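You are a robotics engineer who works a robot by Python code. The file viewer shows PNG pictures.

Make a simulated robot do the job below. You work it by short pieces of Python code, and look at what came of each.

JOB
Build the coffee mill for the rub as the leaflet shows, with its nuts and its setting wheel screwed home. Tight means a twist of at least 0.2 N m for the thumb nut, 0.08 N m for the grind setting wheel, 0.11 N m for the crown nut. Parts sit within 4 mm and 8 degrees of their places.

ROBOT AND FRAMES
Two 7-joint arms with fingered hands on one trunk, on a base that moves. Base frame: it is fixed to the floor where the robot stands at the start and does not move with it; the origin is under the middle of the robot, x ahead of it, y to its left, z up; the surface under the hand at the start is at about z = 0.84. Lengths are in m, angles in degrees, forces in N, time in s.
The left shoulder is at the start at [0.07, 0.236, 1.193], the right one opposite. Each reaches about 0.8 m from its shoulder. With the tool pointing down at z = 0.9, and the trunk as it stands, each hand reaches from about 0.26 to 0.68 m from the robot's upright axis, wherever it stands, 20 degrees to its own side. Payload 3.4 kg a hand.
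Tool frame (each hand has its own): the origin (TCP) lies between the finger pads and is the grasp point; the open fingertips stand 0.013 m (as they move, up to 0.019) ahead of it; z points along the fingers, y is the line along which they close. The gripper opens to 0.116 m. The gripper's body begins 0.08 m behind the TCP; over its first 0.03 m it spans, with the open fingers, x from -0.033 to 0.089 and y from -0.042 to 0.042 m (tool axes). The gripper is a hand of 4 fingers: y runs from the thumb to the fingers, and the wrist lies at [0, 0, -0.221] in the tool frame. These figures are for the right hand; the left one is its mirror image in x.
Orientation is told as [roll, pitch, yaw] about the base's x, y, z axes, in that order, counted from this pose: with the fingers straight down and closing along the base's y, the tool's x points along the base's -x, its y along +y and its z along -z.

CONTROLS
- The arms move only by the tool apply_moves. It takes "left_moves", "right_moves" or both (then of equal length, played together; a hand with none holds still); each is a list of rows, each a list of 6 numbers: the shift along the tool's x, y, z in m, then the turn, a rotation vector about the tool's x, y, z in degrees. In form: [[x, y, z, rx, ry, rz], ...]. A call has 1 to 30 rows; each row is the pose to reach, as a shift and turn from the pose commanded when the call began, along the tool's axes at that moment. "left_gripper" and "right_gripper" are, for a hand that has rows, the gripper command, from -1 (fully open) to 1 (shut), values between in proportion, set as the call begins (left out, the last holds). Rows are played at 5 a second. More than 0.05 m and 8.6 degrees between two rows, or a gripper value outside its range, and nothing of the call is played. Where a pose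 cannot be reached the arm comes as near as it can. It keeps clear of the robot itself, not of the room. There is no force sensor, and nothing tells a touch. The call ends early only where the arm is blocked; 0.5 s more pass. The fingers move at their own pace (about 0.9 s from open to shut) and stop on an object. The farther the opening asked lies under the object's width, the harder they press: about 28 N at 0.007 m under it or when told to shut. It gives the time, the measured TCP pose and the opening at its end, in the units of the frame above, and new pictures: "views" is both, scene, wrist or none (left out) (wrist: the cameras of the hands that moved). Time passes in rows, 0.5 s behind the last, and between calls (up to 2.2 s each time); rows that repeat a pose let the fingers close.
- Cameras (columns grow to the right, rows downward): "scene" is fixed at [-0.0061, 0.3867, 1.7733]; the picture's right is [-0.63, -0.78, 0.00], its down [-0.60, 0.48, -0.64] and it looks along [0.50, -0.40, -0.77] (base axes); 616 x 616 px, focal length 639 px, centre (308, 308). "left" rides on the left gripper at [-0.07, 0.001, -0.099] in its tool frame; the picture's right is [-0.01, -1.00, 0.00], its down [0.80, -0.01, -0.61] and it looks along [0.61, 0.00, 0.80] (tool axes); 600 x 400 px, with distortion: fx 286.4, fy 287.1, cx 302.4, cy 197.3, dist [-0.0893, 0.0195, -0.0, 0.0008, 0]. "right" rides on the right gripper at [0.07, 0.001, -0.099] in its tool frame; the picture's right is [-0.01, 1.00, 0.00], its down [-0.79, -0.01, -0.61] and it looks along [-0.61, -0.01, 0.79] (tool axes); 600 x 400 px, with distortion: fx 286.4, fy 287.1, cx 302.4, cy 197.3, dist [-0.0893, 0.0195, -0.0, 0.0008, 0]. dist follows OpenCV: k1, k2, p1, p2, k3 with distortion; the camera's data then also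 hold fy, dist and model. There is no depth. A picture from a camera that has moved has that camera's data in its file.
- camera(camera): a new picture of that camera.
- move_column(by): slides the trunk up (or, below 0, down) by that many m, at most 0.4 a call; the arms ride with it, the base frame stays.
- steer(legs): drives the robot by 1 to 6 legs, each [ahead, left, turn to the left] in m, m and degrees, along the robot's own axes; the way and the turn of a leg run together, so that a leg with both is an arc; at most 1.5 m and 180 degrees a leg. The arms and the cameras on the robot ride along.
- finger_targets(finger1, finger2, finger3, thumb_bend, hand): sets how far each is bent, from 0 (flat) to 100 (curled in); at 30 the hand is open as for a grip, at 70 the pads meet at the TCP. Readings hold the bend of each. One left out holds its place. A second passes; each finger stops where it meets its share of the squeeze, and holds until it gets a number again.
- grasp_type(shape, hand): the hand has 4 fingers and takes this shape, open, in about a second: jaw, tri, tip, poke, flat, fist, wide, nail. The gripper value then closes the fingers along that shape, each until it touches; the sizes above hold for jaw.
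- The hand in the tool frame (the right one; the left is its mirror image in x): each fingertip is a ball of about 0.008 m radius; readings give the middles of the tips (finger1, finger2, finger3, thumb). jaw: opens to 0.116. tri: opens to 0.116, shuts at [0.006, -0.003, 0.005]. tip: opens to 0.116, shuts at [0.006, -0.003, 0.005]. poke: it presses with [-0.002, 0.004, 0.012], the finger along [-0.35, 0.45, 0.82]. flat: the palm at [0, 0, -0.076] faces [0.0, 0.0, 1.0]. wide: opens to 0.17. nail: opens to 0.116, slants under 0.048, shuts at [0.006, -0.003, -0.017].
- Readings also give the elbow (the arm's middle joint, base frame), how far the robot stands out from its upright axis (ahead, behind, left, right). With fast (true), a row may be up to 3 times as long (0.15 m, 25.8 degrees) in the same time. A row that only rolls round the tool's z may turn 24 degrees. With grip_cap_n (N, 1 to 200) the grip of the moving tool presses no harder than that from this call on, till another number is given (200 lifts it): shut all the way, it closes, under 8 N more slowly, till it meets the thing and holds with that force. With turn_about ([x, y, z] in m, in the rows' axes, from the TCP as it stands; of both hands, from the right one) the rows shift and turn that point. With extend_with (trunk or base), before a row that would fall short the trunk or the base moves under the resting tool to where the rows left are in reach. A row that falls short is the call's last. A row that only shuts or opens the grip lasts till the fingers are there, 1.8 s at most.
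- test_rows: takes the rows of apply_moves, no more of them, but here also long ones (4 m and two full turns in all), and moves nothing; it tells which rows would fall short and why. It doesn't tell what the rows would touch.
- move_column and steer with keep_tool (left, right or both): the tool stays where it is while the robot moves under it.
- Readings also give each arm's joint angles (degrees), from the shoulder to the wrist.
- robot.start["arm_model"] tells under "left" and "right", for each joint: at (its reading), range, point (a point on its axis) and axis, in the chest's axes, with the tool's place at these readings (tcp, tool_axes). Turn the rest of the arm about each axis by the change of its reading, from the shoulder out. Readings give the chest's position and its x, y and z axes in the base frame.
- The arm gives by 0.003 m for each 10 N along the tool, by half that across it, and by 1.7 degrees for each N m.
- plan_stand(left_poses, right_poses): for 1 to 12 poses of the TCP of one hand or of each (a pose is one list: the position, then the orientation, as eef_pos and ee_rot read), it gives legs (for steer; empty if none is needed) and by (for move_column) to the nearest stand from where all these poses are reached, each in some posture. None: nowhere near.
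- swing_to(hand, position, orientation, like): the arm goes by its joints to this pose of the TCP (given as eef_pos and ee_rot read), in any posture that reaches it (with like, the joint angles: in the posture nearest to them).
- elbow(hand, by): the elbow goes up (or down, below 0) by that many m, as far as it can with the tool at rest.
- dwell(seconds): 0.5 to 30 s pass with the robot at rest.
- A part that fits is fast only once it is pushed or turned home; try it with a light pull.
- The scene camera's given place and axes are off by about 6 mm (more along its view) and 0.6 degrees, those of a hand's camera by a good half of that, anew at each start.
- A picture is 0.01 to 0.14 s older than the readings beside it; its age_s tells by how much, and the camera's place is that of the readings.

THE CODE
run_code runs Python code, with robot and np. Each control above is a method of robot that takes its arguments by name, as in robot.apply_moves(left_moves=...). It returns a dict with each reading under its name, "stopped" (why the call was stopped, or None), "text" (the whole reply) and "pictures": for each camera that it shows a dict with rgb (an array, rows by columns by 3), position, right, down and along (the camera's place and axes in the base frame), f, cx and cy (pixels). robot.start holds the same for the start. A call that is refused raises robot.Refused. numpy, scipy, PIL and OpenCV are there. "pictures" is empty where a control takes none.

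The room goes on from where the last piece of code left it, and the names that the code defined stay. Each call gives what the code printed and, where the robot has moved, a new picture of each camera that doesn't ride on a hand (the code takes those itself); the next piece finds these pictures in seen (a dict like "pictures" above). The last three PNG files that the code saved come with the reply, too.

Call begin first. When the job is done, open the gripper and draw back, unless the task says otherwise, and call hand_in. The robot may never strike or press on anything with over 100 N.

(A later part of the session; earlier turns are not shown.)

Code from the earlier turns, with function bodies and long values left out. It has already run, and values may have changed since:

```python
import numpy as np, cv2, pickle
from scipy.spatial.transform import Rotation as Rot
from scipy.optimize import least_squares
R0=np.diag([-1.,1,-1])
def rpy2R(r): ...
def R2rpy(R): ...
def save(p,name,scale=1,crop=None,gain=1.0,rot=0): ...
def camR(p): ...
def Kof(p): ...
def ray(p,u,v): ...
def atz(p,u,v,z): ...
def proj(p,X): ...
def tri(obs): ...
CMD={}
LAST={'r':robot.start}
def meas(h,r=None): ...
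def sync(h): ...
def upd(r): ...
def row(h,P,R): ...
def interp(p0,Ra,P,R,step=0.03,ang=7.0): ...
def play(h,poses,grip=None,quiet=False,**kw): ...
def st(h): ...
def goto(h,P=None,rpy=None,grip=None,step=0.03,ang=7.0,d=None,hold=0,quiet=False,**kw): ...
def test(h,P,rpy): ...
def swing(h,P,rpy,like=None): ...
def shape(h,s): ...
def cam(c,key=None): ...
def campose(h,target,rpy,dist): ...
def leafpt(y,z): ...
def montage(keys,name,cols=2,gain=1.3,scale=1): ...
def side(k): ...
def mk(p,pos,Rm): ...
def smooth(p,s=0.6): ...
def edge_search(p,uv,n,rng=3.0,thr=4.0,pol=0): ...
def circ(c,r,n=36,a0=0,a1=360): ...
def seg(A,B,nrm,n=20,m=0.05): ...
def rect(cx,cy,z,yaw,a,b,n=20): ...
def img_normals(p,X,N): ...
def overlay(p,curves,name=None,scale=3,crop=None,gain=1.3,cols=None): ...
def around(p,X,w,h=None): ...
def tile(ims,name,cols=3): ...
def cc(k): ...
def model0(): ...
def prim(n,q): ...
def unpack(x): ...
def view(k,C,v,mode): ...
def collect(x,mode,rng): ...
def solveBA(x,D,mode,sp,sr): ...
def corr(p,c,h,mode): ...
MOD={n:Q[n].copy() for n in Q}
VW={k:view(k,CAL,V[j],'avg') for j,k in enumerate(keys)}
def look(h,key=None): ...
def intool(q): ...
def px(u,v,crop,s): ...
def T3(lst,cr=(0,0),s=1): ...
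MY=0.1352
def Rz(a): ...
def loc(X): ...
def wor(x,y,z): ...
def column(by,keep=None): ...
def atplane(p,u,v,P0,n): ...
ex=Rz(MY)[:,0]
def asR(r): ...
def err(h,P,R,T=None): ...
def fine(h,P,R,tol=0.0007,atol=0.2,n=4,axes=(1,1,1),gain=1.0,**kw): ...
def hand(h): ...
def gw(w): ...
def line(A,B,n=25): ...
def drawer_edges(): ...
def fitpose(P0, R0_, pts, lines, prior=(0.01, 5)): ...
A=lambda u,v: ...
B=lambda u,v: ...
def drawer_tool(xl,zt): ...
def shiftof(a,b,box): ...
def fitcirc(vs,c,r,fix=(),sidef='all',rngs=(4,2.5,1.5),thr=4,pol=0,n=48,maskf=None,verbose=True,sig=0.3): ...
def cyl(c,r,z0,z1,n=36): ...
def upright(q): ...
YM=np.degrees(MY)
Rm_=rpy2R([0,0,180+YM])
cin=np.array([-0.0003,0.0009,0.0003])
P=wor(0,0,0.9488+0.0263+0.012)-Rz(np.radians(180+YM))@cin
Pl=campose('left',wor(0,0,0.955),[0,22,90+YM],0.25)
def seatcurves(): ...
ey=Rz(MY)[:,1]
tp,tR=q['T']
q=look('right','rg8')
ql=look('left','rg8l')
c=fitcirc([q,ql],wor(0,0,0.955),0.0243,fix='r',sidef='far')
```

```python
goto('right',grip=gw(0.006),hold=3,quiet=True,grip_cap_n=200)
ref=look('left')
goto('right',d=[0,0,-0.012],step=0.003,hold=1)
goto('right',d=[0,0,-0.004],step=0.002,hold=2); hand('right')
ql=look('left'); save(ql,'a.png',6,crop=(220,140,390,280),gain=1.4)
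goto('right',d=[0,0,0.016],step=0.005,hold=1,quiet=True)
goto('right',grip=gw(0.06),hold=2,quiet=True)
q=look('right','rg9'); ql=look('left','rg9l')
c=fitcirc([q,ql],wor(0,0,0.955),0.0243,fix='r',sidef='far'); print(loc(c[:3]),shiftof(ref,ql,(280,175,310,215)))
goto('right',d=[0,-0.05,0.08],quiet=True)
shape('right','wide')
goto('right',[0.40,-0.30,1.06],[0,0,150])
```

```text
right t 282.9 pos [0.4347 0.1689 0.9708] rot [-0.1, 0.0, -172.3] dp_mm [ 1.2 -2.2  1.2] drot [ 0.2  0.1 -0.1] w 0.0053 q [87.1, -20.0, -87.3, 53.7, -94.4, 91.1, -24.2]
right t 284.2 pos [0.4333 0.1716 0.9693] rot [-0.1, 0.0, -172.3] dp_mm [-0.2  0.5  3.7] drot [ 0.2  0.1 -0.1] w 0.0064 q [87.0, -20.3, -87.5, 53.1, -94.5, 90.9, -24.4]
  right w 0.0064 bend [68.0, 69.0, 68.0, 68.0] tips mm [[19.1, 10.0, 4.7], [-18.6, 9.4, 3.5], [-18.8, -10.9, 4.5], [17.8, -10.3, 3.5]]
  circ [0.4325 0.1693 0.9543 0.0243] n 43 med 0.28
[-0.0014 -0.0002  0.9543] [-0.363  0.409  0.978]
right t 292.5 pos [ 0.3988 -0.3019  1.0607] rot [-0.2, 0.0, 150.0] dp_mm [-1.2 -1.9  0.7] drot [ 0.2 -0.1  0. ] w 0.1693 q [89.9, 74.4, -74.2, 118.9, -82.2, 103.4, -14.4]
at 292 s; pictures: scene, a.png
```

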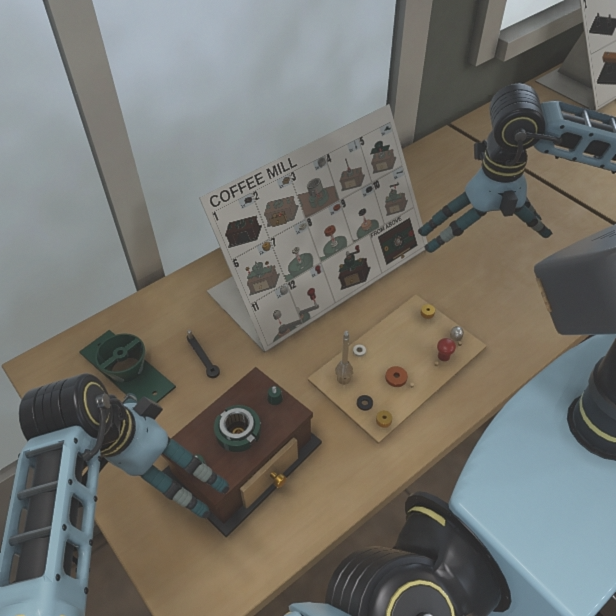

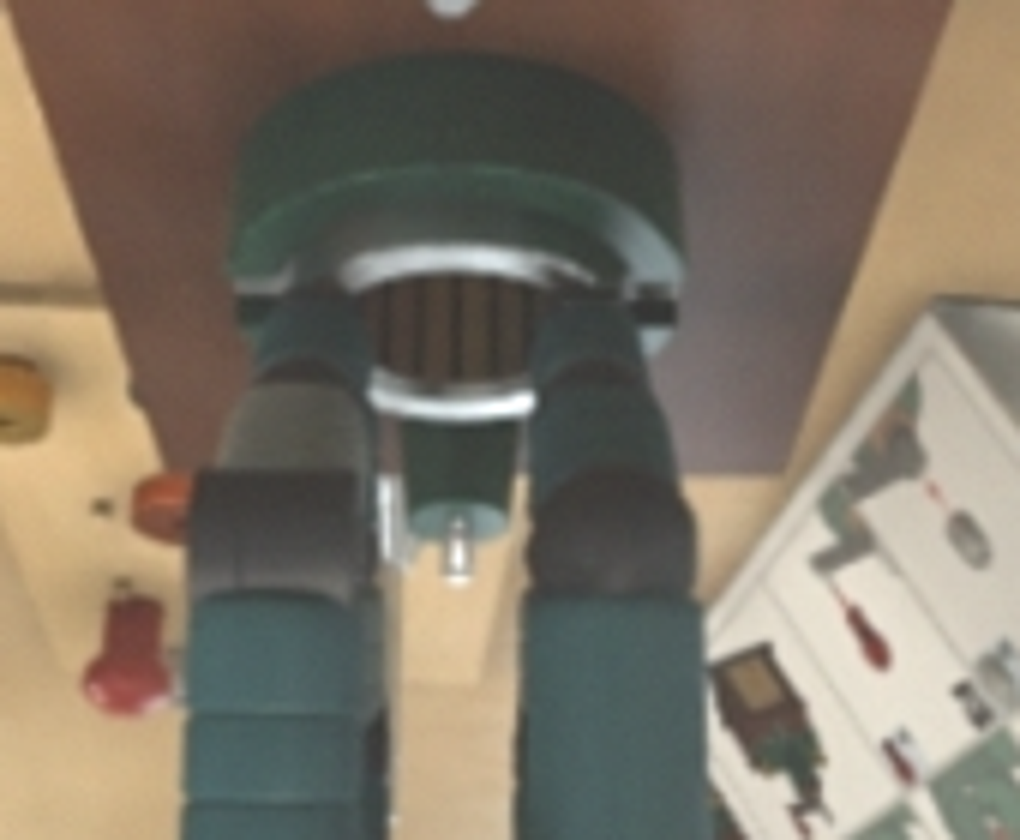

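```python
st_=tri([(VW['low1'],*px(654,938,(100,20),3)),(VW['cl7'],*px(62,427,(150,100),4)),(VW['cr7'],231,330),(VW['cr5'],180,231)]); print(st_)
sb=tri([(VW['low1'],*px(645,622,(100,20),3)),(VW['cl7'],*px(238,332,(150,100),4)),(VW['low0'],*px(1049,770,(100,20),3))]); print(sb)
SH=st_[0]
goto('left',[0.43,0.25,1.08],[0,10,80],quiet=True)
for i,(t,rpy,d) in enumerate([(SH+[0,0,-0.035],[0,22,95],0.19),(SH,[0,-33,60],0.15),(SH,[0,-33,0],0.15)]):
    P=campose('left',t,rpy,d); print(P)
    if i==0: goto('left',[P[0],P[1]+0.04,1.06],rpy,quiet=True)
    if i==1: goto('left',[0.45,0.02,1.05],[0,0,80],quiet=True)
    r=test('left',P,rpy)
    if 'every row' not in r['text']: continue
    goto('left',P,rpy,hold=2)
    q=look('left','sh%d'%i)
    if i==0: save(q,'a.png',4,crop=(200,40,400,300),gain=1.3)
    else: save(q,'%s.png'%'abc'[i],8,crop=(240,130,360,250),gain=1.3)
```

```text
(array([ 0.442 , -0.0515,  0.9795]), [[-0.1, -0.3], [0.5, 0.7], [-0.7, 0.2], [-0.1, 0.1]])
(array([ 0.442 , -0.0513,  0.8971]), [[-0.4, 0.6], [-0.8, 0.5], [-0.6, -0.7]])
[0.4376 0.0101 0.9747]
every row is in reach
left fingertips at the last pose, as now bent (base frame): [[0.34, 0.025, 0.981], [0.343, -0.01, 0.995], [0.528, 0.005, 0.994], [0.528, 0.041, 0.981]]
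left t 297.8 pos [0.4347 0.0095 0.9766] rot [-0.2, 22.1, 94.8] dp_mm [-2.9 -0.6  1.9] drot [-0.1 -0.2 -0.1] w 0.1688 q [113.5, 30.6, -118.8, 109.1, -68.1, 47.5, 71.5]
[ 0.4465 -0.0456  1.0076]
every row is in reach
left fingertips at the last pose, as now bent (base frame): [[0.368, 0.01, 1.03], [0.352, -0.018, 1.009], [0.512, -0.11, 1.008], [0.53, -0.085, 1.03]]
left t 301.0 pos [ 0.4444 -0.0461  1.0092] rot [0.1, -33.2, 59.8] dp_mm [-2.1 -0.5  1.6] drot [ 0.2 -0.  -0.1] w 0.1688 q [117.4, -18.9, -118.3, 74.5, -73.1, 91.1, 52.4]
[ 0.4494 -0.0525  1.0076]
every row is in reach
left fingertips at the last pose, as now bent (base frame): [[0.457, 0.042, 1.03], [0.425, 0.042, 1.009], [0.425, -0.143, 1.008], [0.456, -0.146, 1.03]]
left t 304.1 pos [ 0.4483 -0.0517  1.0088] rot [-0.2, -33.1, -0.2] dp_mm [-1.1  0.8  1.2] drot [-0.2 -0.1 -0.3] w 0.1688 q [121.6, 2.4, -115.1, 109.2, -100.6, 66.6, 19.3]
at 304 s; pictures: scene, a.png, b.png, c.png
```

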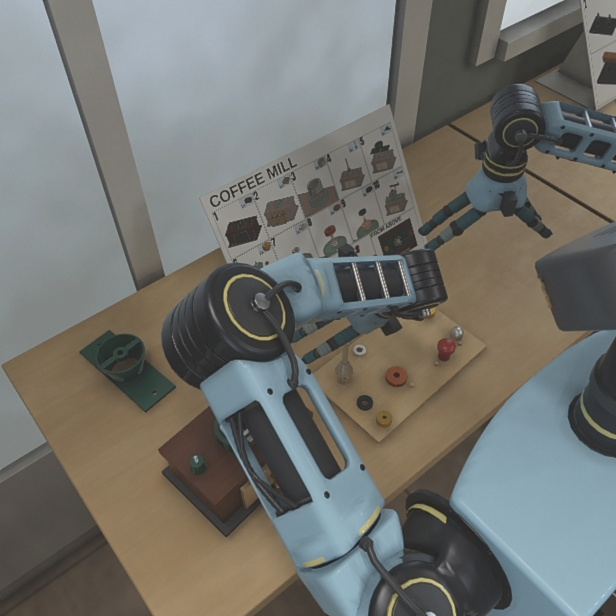

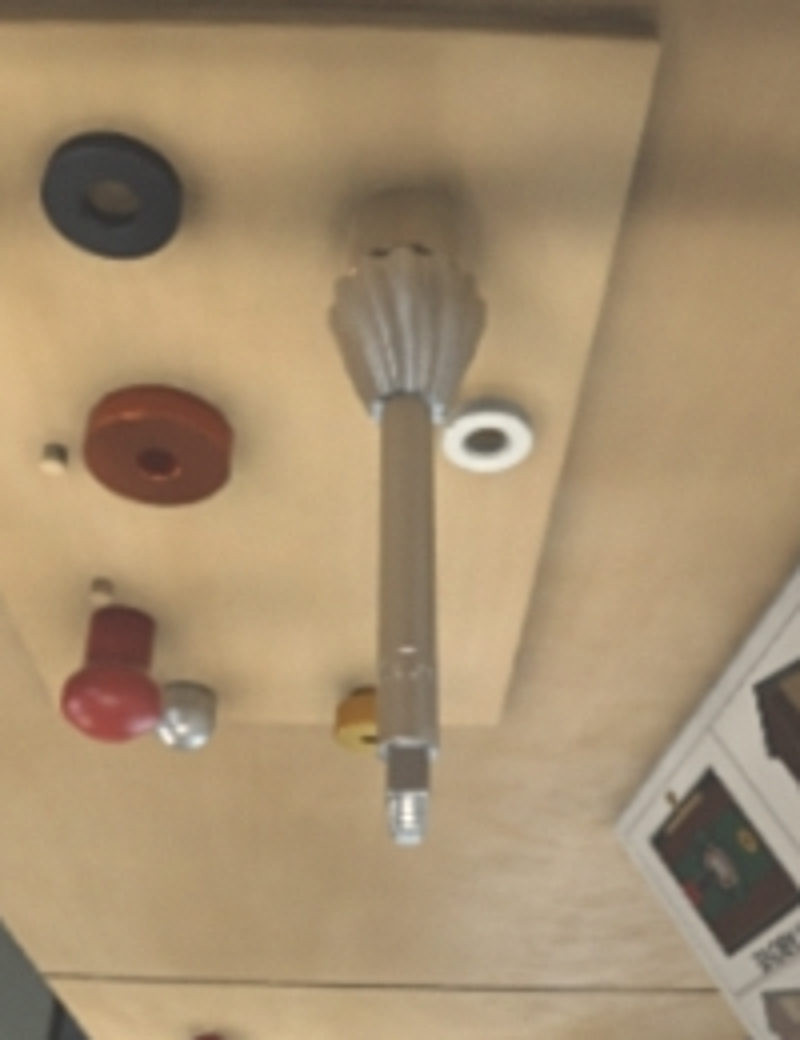

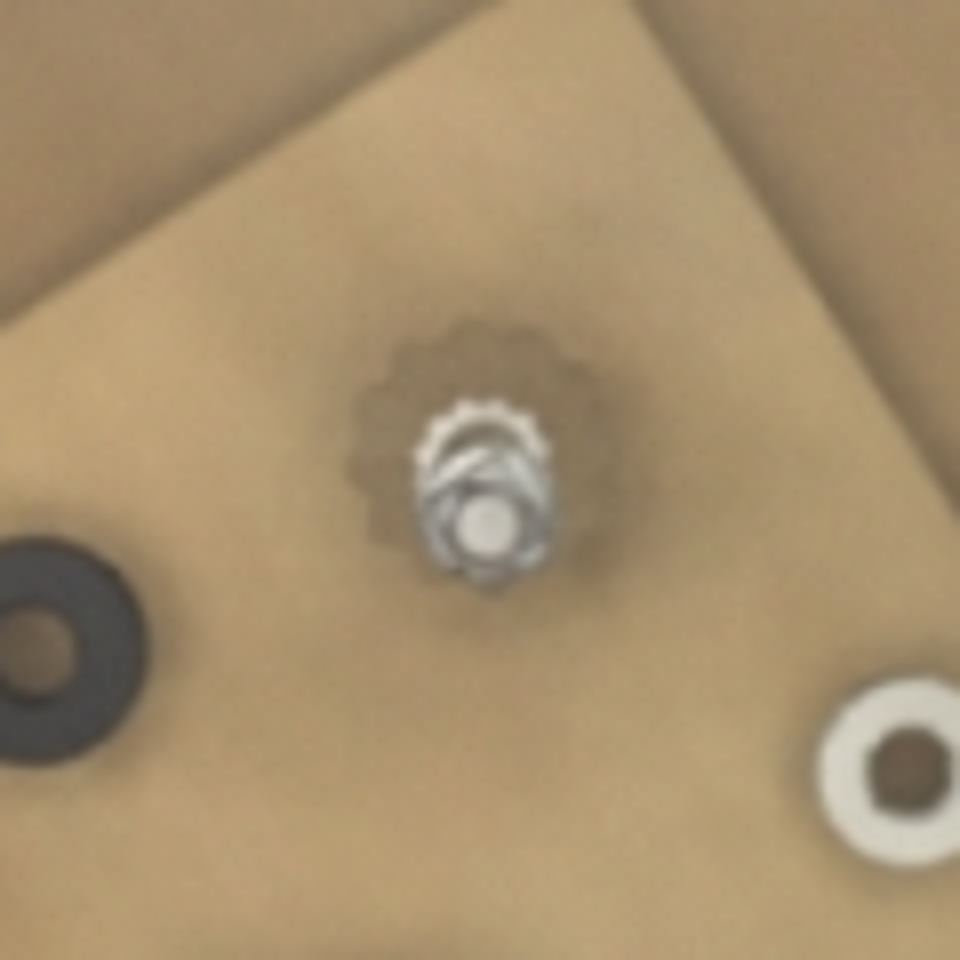

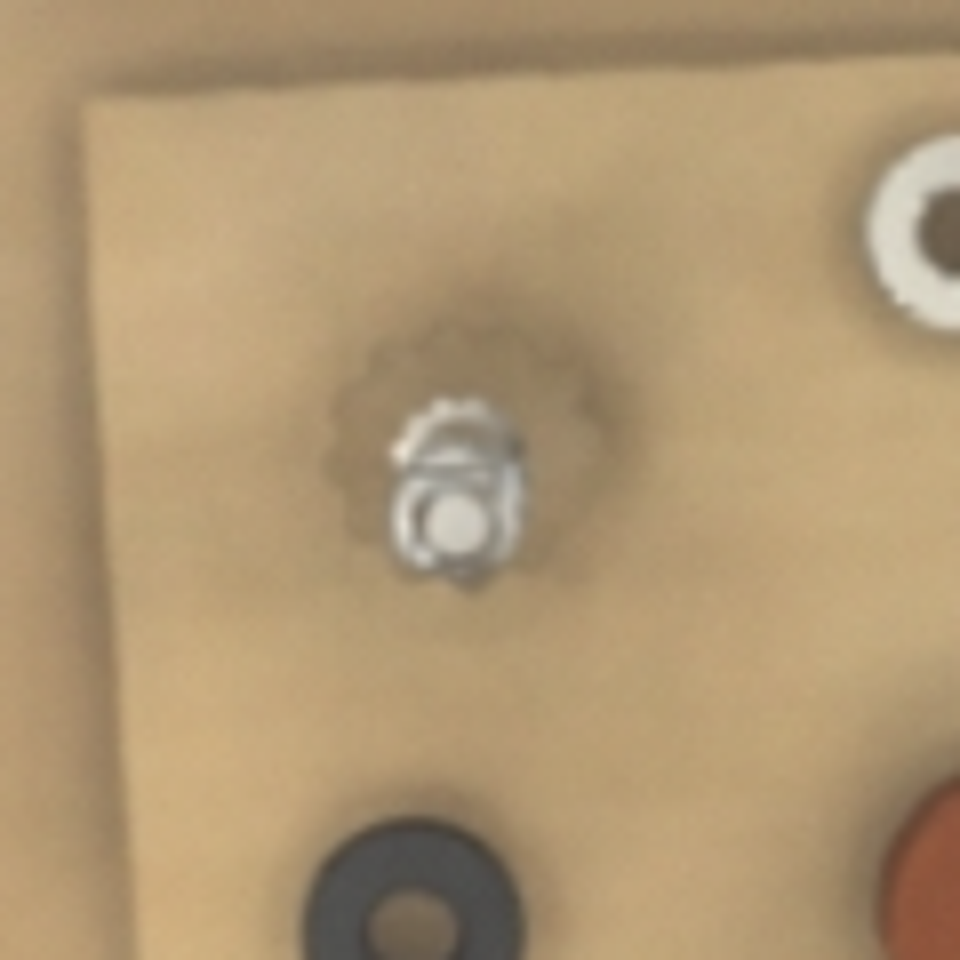

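```python
q=VW['sh0']; nrm=q['position']-SH; nrm[2]=0; nrm/=np.linalg.norm(nrm)
Z=lambda u,v:atplane(q,*px(u,v,(200,40),4),SH,nrm)
for n,(a,b) in {'tip top':((392,836),(423,836)),'tip/sq':((387,796),(428,796)),'sq/rod':((379,750),(438,750)),'rod mid':((380,550),(436,550)),'cone top':((370,408),(445,408)),'cone max':((331,315),(486,315)),'holder bottom':((352,225),(466,225))}.items():
    A_,B_=Z(*a),Z(*b); print(n,(A_+B_)/2,np.linalg.norm(A_-B_))
top=tri([(VW['sh1'],*px(488,526,(240,130),8)),(VW['sh2'],*px(456,524,(240,130),8)),(q,*px(408,838,(200,40),4)),(VW['low1'],*px(654,936,(100,20),3))]); print(top)
SH=np.array([0.4420,-0.0514,0.9790])
goto('left',[0.44,-0.03,1.05],[0,0,10],quiet=True)
shape('left','jaw')
def pinch(h,X,yaw,sx=None):
    # tool pose that puts the middle of the camera-side pair of tips at X
    R=rpy2R([0,0,yaw]); sx=sx or (0.019 if h=='right' else -0.019)
    return np.array(X)-R@np.array([sx,0,0.0045]),R
P,R=pinch('left',SH+[0,0,0.012],3)
goto('left',P,R,grip=gw(0.035),step=0.015,hold=2)
q=look('left','sh3'); overlay(q,[circ(SH,0.003)[0]],'a.png',8,crop=around(q,SH,60),gain=1.3)
```

```text
tip top [ 0.4423 -0.0515  0.981 ] 0.004654368173665603
tip/sq [ 0.4424 -0.0515  0.9746] 0.00626561104428669
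sq/rod [ 0.4425 -0.0514  0.9669] 0.009207730717882827
rod mid [ 0.4426 -0.0514  0.9294] 0.009659881787011463
cone top [ 0.4425 -0.0514  0.8973] 0.014035495859510116
cone max [ 0.4428 -0.0514  0.8731] 0.030778816371064784
holder bottom [ 0.4429 -0.0514  0.8465] 0.024078224491420375
(array([ 0.4426, -0.0514,  0.9802]), [[-0.8, -0.3], [1.0, 0.3], [0.4, -1.8], [-0.4, 1.5]])
left t 308.5 pos [ 0.4206 -0.0515  0.9957] rot [0.1, -0.1, 2.8] dp_mm [-2.4  0.9  0.2] drot [ 0.1 -0.1 -0.2] w 0.0328 q [109.6, 5.2, -107.6, 89.3, -69.9, 75.4, -8.6]
at 308 s; pictures: scene, a.png
```

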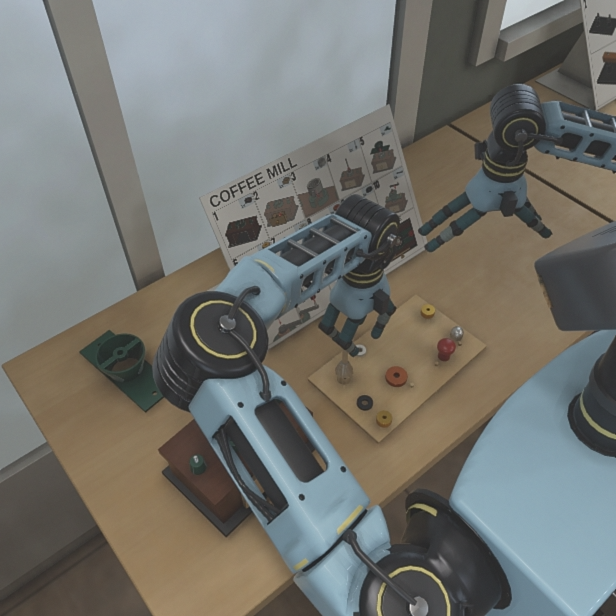

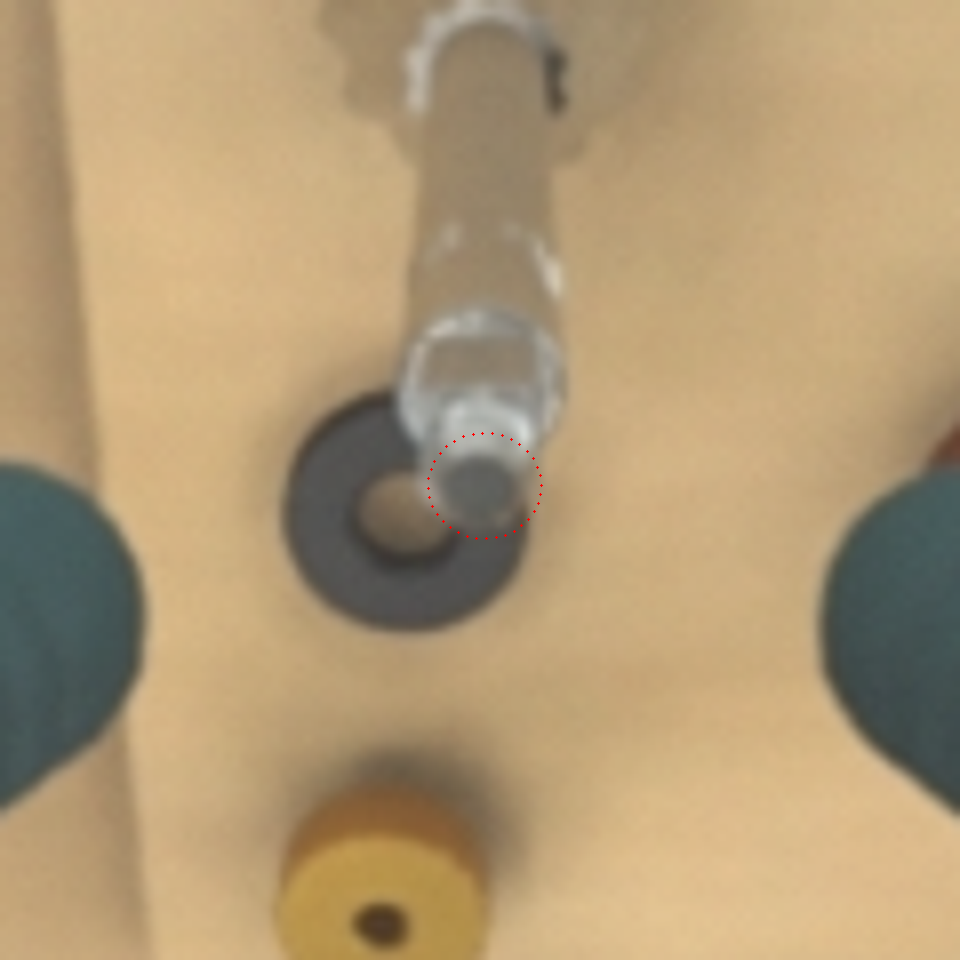

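```python
SH=np.array([0.4423,-0.0513,0.9795])
P,R=pinch('left',[SH[0],SH[1],0.950],1.5)
goto('left',P+[0.001,0,0],R,step=0.01,hold=1)
fine('left',P,R,gain=0.7,n=3,tol=0.0006)
Pr=campose('right',[SH[0],SH[1],0.92],[0,-15,95],0.26); print(Pr)
goto('right',Pr+[0,-0.03,0.03],[0,-15,95],quiet=True); goto('right',Pr,hold=2)
q=look('left','sh4'); qr=look('right','sh4r')
axis=line([SH[0],SH[1],0.85],SH,27)
tp,tR=q['T']; tips=np.array(LAST['r']['left_fingertips'])@tR.T+tp
overlay(q,[axis,tips],'a.png',4,crop=(180,30,420,280),gain=1.3)
overlay(qr,[axis,tips],'b.png',4,crop=(180,90,420,330),gain=1.5)
```

```text
left t 310.2 pos [ 0.424  -0.0511  0.9572] rot [0.2, -0.1, 1.3] dp_mm [-0.3  0.7  2.7] drot [ 0.2 -0.1 -0.2] w 0.0331 q [105.7, 4.4, -110.6, 88.8, -73.4, 71.8, -9.8]
  fine left err mm [-0.8 -0.8 -1.6] deg [-0.16  0.11  0.22]
  fine left err mm [-1.2  0.2 -0.5] deg [-0.21  0.1   0.22]
  fine left err mm [0.4 0.2 0.7] deg [ 0.17 -0.22 -0.3 ]
  fine left err mm [ 0.9  0.7 -0.1] deg [ 0.3  -0.02  0.15]
[ 0.4532 -0.1639  0.9998]
right t 315.7 pos [ 0.4536 -0.165   0.9991] rot [0.2, -15.1, 94.9] dp_mm [ 0.4 -1.1 -0.7] drot [ 0.1  0.2 -0. ] w 0.1693 q [80.2, 54.7, -77.4, 108.0, -83.9, 84.9, 47.7]
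at 316 s; pictures: scene, a.png, b.png
```

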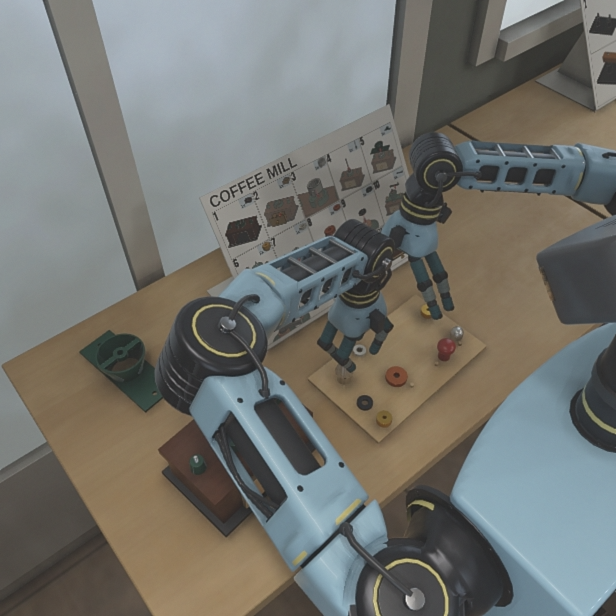

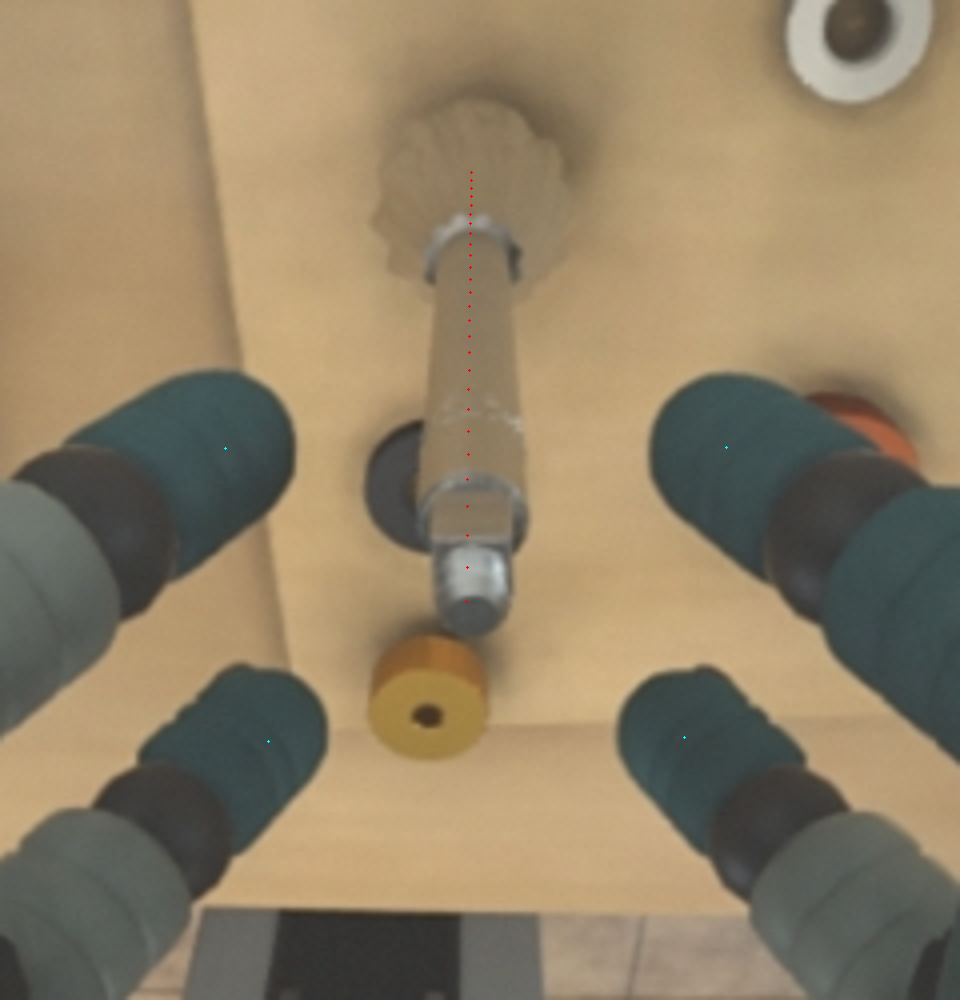

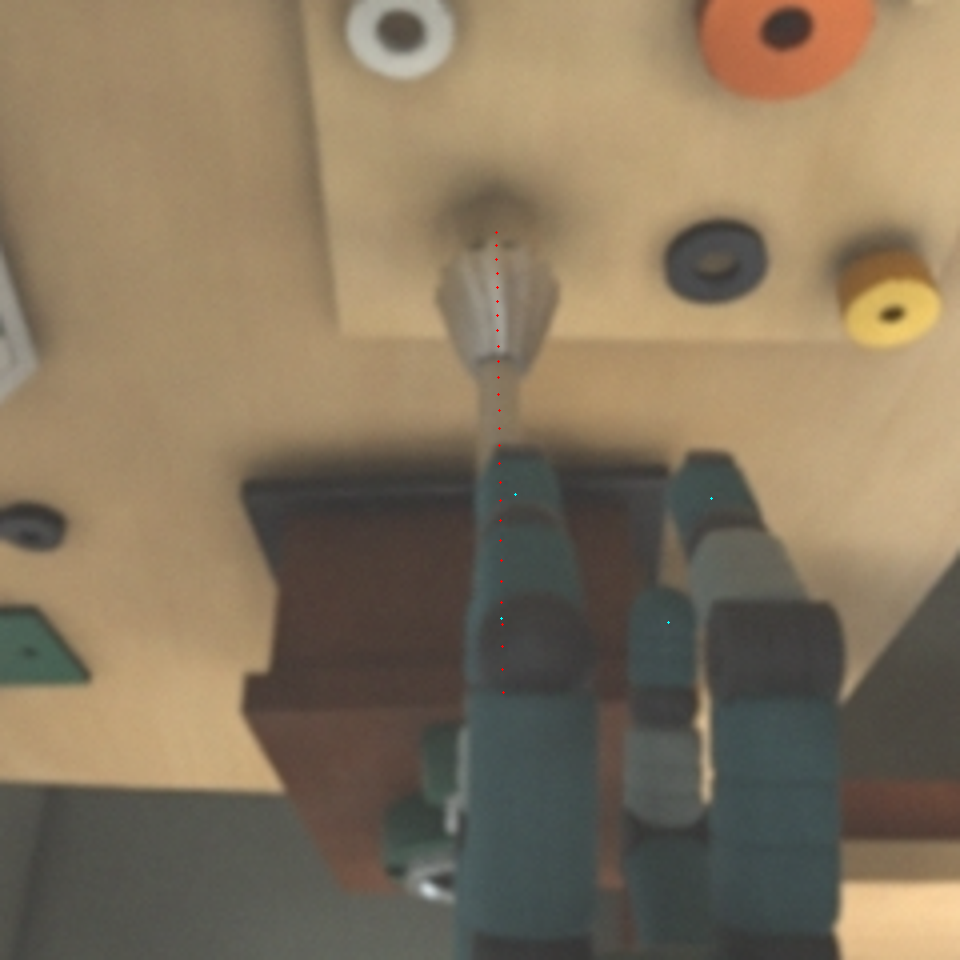

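```python
ref=qr
goto('left',d=[0.0015,0,0],hold=1)
qr=look('right'); print('finger shift px',shiftof(ref,qr,(285,250,345,300)),'bg',shiftof(ref,qr,(260,90,420,180)))
goto('left',grip=gw(0.016),hold=2,quiet=True)
goto('left',grip=1,hold=5,grip_cap_n=22); hand('left')
q=look('left','sh5'); qr=look('right','sh5r')
overlay(q,[axis],'a.png',4,crop=(180,30,420,280),gain=1.3)
T0=q['T']
goto('left',d=[0,0,0.035],step=0.004,hold=2); hand('left')
q=look('left','sh6'); qr=look('right','sh6r')
ax_t=(axis-T0[0])@T0[1]; ax=ax_t@q['T'][1].T+q['T'][0]
overlay(q,[ax],'b.png',4,crop=(180,30,420,280),gain=1.3)
overlay(qr,[ax],'c.png',4,crop=(180,90,420,330),gain=1.5)
```

```text
left t 316.5 pos [ 0.424  -0.0516  0.954 ] rot [-0.3, 0.0, 1.4] dp_mm [-0.7  0.5  0.5] drot [-0.2 -0.  -0.2] w 0.0331 q [104.7, 4.4, -111.2, 89.0, -74.2, 70.4, -9.5]
finger shift px [-1.345 -0.14   0.926] bg [-0.121 -0.077  0.997]
left t 319.8 pos [ 0.424  -0.0515  0.9535] rot [-0.3, 0.0, 1.4] dp_mm [-0.7  0.6  0. ] drot [-0.2 -0.  -0.2] w 0.004 q [104.7, 4.4, -111.2, 89.0, -74.2, 70.4, -9.5]
  left w 0.004 bend [69.0, 72.0, 71.0, 67.0] tips mm [[-18.6, 9.5, 3.9], [18.6, 4.1, 5.2], [18.7, -6.0, 5.2], [-19.4, -9.5, 4.6]]
left t 322.3 pos [ 0.4244 -0.052   0.9894] rot [0.0, -0.3, 1.3] dp_mm [-0.3  0.1  0.9] drot [ 0.2 -0.3 -0.3] w 0.0038 q [107.8, 5.1, -108.2, 89.2, -71.7, 74.3, -9.9]
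  left w 0.0038 bend [69.0, 72.0, 71.0, 68.0] tips mm [[-18.6, 9.5, 3.9], [18.6, 4.1, 5.2], [19.2, -5.6, 3.2], [-18.8, -9.6, 2.8]]
at 322 s; pictures: scene, a.png, b.png, c.png
```

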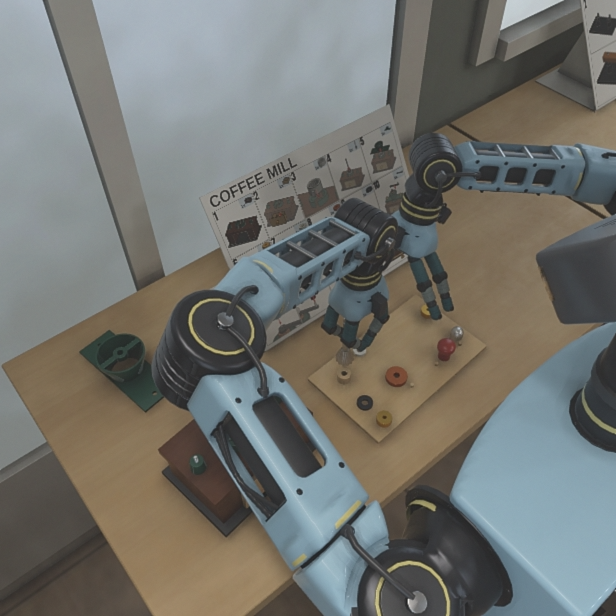

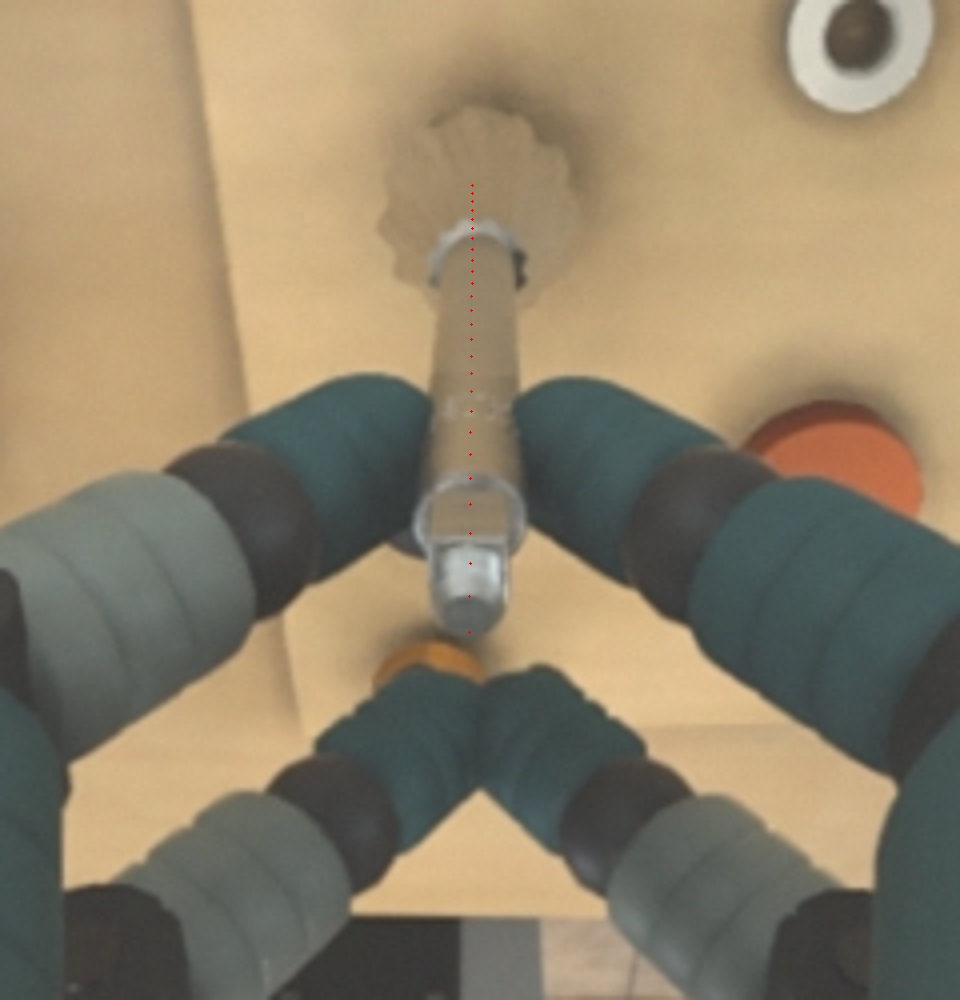

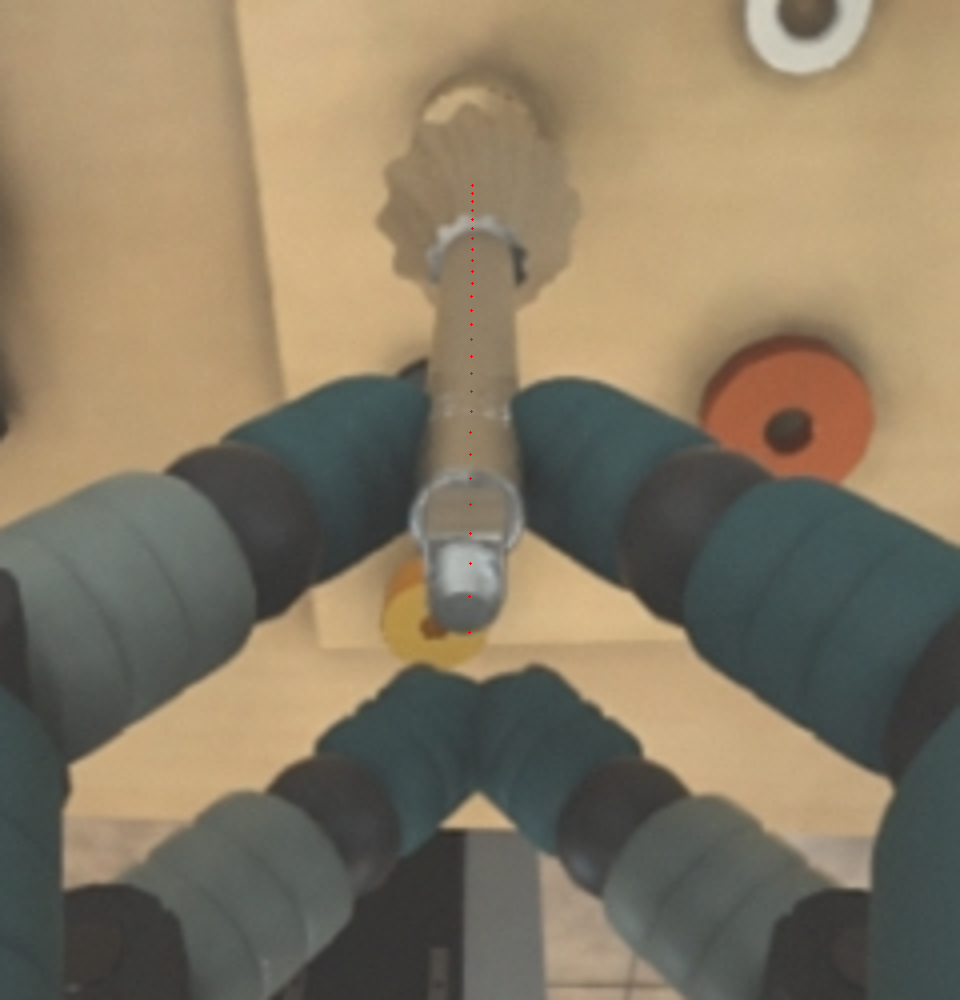

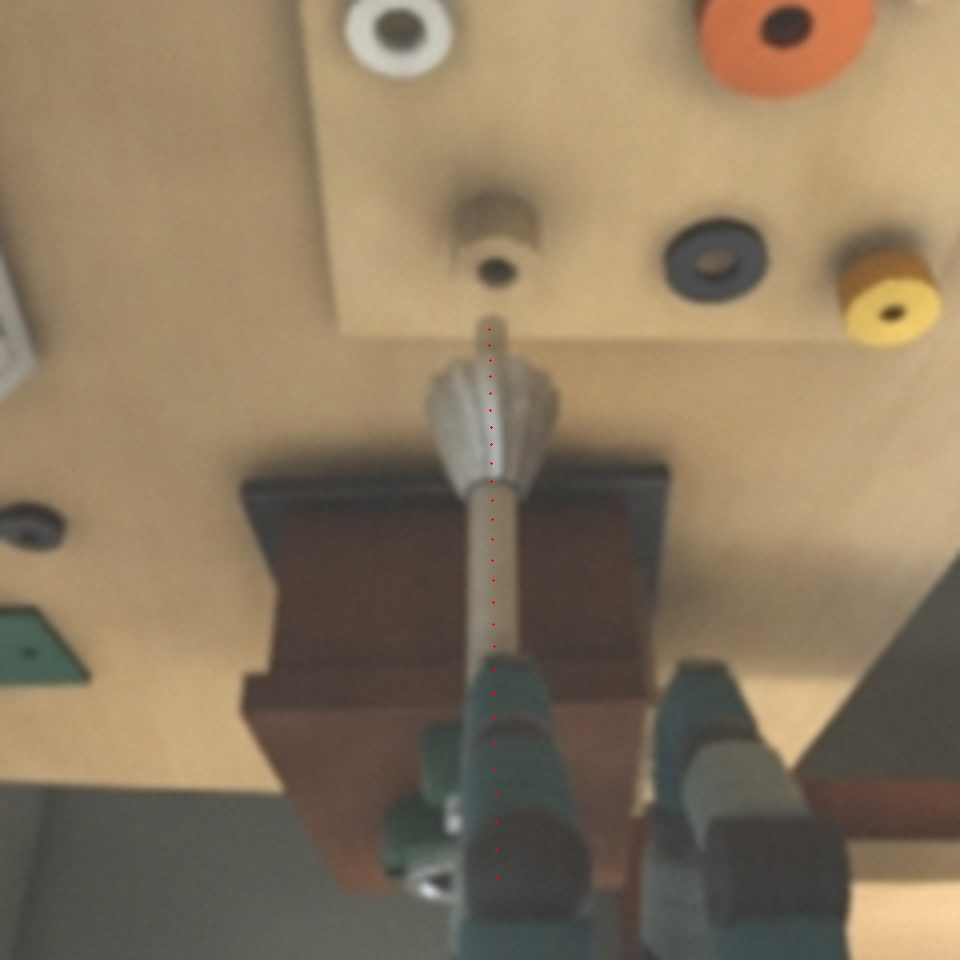

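```python
goto('left',d=[0,0,0.09],step=0.02,quiet=True)
P,R=pinch('left',wor(0,0,0.950-0.8485+0.955+0.010),YM)
goto('left',[P[0],P[1],1.08],R,step=0.02,quiet=True)
goto('left',P,R,step=0.01,hold=2)
Pr=campose('right',wor(0,0,0.985),[0,-15,90+YM],0.24); print(Pr)
goto('right',[0.45,-0.12,1.06],[0,-15,90+YM],quiet=True); goto('right',Pr,hold=2)
fine('left',P,R,gain=0.7,n=2,tol=0.0006)
q=look('left','sh7'); qr=look('right','sh7r')
axm=line(wor(0,0,0.925),wor(0,0,1.09),34); ringc=circ(wor(0,0,0.955),0.0243)[0]
overlay(q,[axm,ringc],'b.png',4,crop=(180,20,420,270),gain=1.3)
overlay(qr,[axm,ringc],'c.png',4,crop=(180,90,420,330),gain=1.5)
```

```text
left t 328.1 pos [0.4153 0.168  1.0729] rot [-0.2, 0.1, 7.5] dp_mm [0.2 0.9 1.9] drot [-0.2  0.1 -0.2] w 0.0039 q [119.3, 49.5, -107.0, 115.5, -70.7, 87.3, -19.7]
[0.448  0.0735 1.0527]
right t 331.9 pos [0.4466 0.0721 1.0534] rot [0.1, -14.9, 97.7] dp_mm [-1.4 -1.4  0.7] drot [-0.1  0.1 -0. ] w 0.1693 q [89.2, 11.7, -78.7, 86.2, -85.7, 87.2, 66.9]
  fine left err mm [ 0.7 -0.8 -2.1] deg [0.26 0.03 0.25]
  fine left err mm [ 1.2 -0.2  0.4] deg [-0.08  0.22 -0.31]
  fine left err mm [-0.5  0.7 -1.4] deg [0.02 0.1  0.22]
at 334 s; pictures: scene, b.png, c.png
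```

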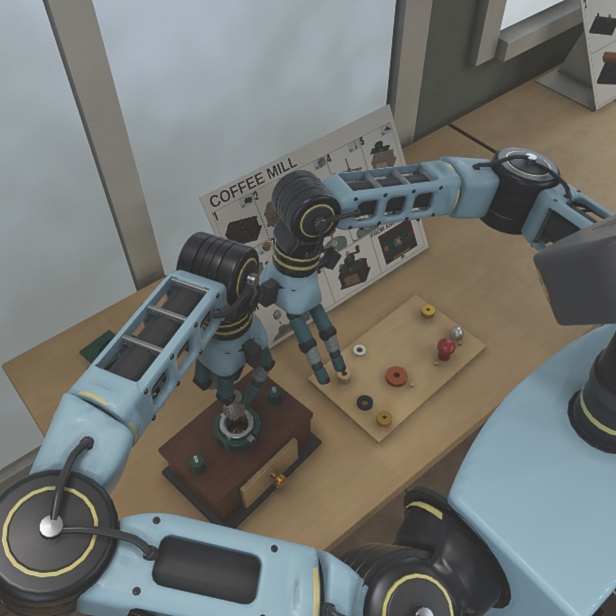

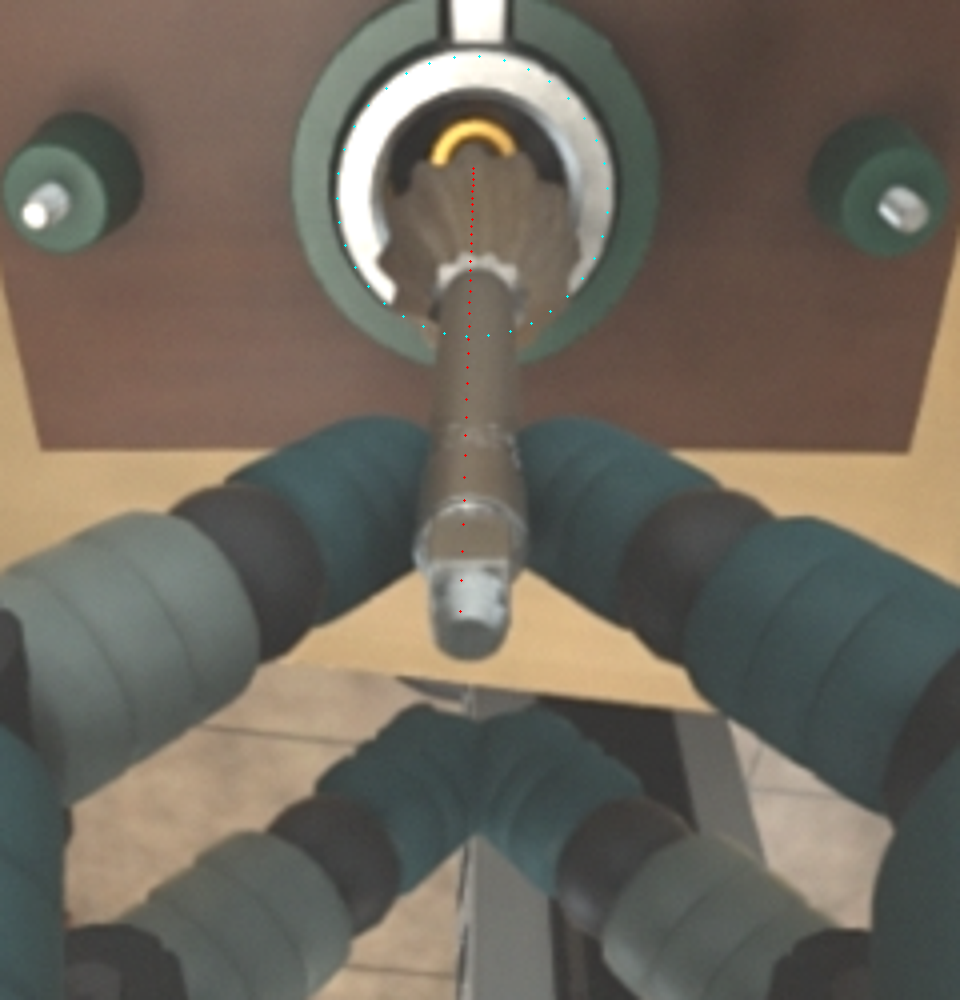

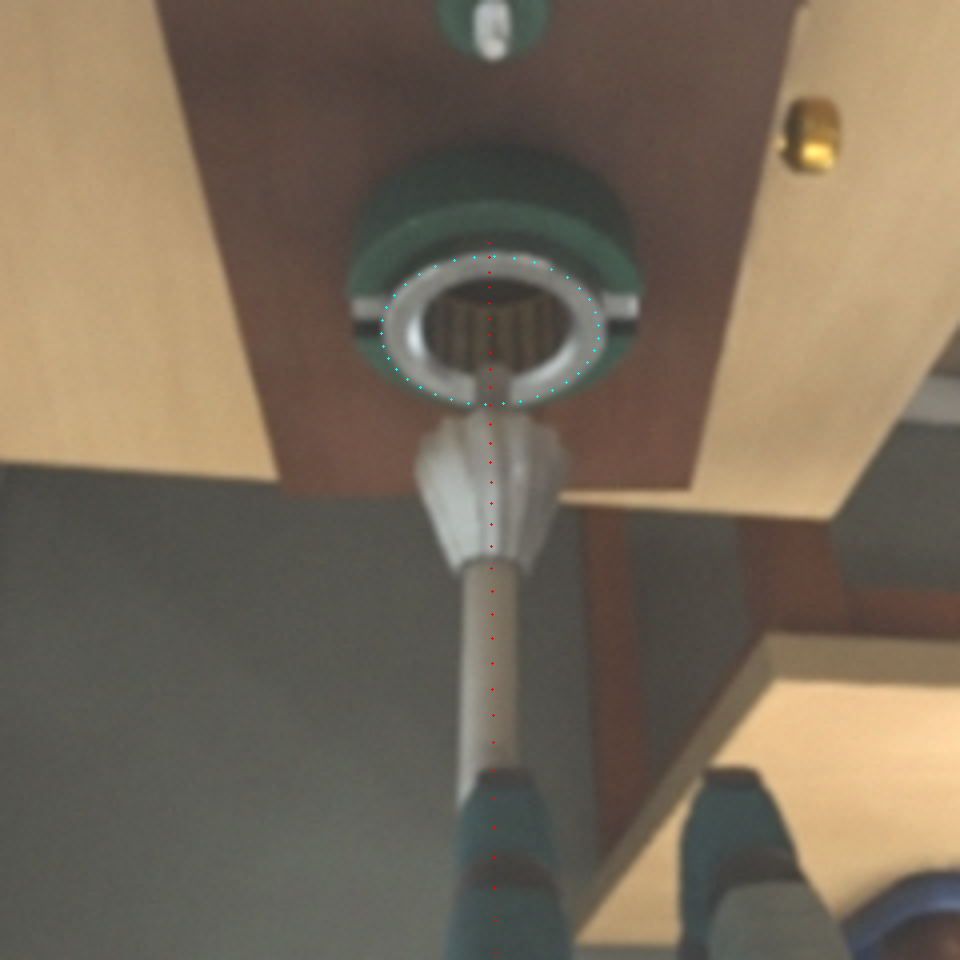

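```python
lib6=r'''
def refine(q,prims,rngs=(3,1.5),sp=0.0006,sr=0.08,mask=True,verbose=True):
    # prims: list of (X,N,mode) ; mode 'far' uses silhouette side only
    smooth(q); x=np.zeros(6); tp=q['T'][0]
    def mv(x):
        dR=Rot.from_rotvec(x[3:]).as_matrix(); o=mk(q,tp+x[:3]+dR@(q['position']-tp),dR@camR(q)); o['T']=(tp+x[:3],dR@q['T'][1]); return o
    im=smooth(q); fm=cv2.dilate(((im[...,2]>im[...,0]+8)&(im[...,1]-im[...,2]<9)).astype(np.uint8),np.ones((7,7),np.uint8))>0
    for rng in rngs:
        p=mv(x); XS=[];ES=[];NS=[]
        for X,N,mode in prims:
            cz=(X-p['position'])@camR(p); m=(cz[:,2]>0.04)&(np.hypot(cz[:,0],cz[:,1])<1.3*cz[:,2])
            if mode=='far': m&=((p['position']-X)*N).sum(1)<0.005
            if m.sum()<2: continue
            uv,nn=img_normals(p,X[m],N[m]); e,ok,b=edge_search(p,uv,nn,rng,5)
            ui=np.clip(np.round(uv).astype(int),0,[599,399])
            if mask: ok&=~fm[ui[:,1],ui[:,0]]
            XS.append(X[m][ok]);ES.append(e[ok]);NS.append(nn[ok])
        X=np.vstack(XS);E=np.vstack(ES);NN=np.vstack(NS)
        def res(x):
            r=((proj(mv(x),X)-E)*NN).sum(1)/0.3; r=np.sign(r)*np.sqrt(np.log1p(r*r))*0.6
            return np.r_[r,x[:3]/sp,np.degrees(x[3:])/sr]
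        x=least_squares(res,x,x_scale=1e-3).x
    o=mv(x); r=((proj(o,X)-E)*NN).sum(1)
    if verbose: print('  refine',q['h'],'d mm',np.round(x[:3]*1000,2),'deg',np.round(np.degrees(x[3:]),2),'n',len(X),'med',np.round(np.median(np.abs(r)),2))
    return o
def rod_edges(v,A,B,r,n=20):
    X=np.linspace(A,B,n); d=(B-A)/np.linalg.norm(B-A); w=np.cross(d,X-v['position']); w/=np.linalg.norm(w,axis=1)[:,None]
    return np.vstack([X+r*w,X-r*w]),np.vstack([w,-w]),d
def fitrod(vs,A,B,r,rngs=(4,2,1.5),thr=3,fr=None):
    x=np.r_[A[:2],B[:2],r]; za,zb=A[2],B[2]
    def ed(x,j):
        a,b=np.r_[x[:2],za],np.r_[x[2:4],zb]; f=fr[j] if fr else (0,1)
        return rod_edges(vs[j],a+(b-a)*f[0],a+(b-a)*f[1],x[4])
    for rng in rngs:
        D=[]
        for j,v in enumerate(vs):
            X,N,d=ed(x,j); uv=proj(v,X); t=proj(v,X+1e-4*d)-uv; t/=np.linalg.norm(t,axis=1)[:,None]; nn=np.stack([-t[:,1],t[:,0]],1)
            e,ok,b=edge_search(v,uv,nn,rng,thr); D.append((ok,e,nn))
        def res(x): return np.concatenate([((proj(v,ed(x,j)[0])-D[j][1])*D[j][2]).sum(1)[D[j][0]] for j,v in enumerate(vs)])
        s=least_squares(res,x,loss='cauchy',f_scale=0.3,x_scale=1e-3); x=s.x
    print('  rod r',round(x[4],5),'n',len(s.fun),'med',np.round(np.median(np.abs(s.fun)),2))
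    return np.r_[x[:2],za],np.r_[x[2:4],zb]
def turn(h,rv,about,d=(0,0,0),**kw):
    dR=Rot.from_rotvec(rv,degrees=True).as_matrix(); p,R=CMD[h]; about=np.array(about)
    return goto(h,about+dR@(p-about)+np.array(d),dR@R,**kw)
'''
open('lib6.py','w').write(lib6); exec(lib6)
def millprims(ring=True):
    X,N=rect(*MOD['mill'],n=30); c=MOD['seat']; P=[(X,N,'far')]
    if ring:
        X,N=circ(c[:3],c[3],48); m=np.abs(N@ex)<0.9; P.append((X[m],N[m],'far'))
        X,N=circ(wor(0,0,0.955),0.0243,48); P.append((X,N,'far'))
    return P
q=refine(VW['sh7'],millprims()); qr=refine(VW['sh7r'],millprims())
A_,B_=fitrod([q,qr],wor(0,0,1.02),wor(0,0,1.08),0.0046,fr=[(0,1),(0,0.55)]); print(loc(A_),loc(B_))
overlay(q,[rod_edges(q,A_,B_,0.0046)[0],ringc],'b.png',4,crop=(180,20,420,270),gain=1.3)
overlay(qr,[rod_edges(qr,A_,B_,0.0046)[0],ringc],'c.png',4,crop=(180,90,420,330),gain=1.5)
```

```text
refine left d mm [-0.51  0.49 -0.61] deg [-0.06  0.01 -0.03] n 110 med 0.08
  refine right d mm [ 1.01 -0.37  0.2 ] deg [ 0.03 -0.03 -0.  ] n 99 med 0.1
  rod r 0.00486 n 63 med 0.06
[ 0.0015 -0.0006  1.02  ] [ 0.0025 -0.0003  1.08  ]
at 334 s; pictures: b.png, c.png
```

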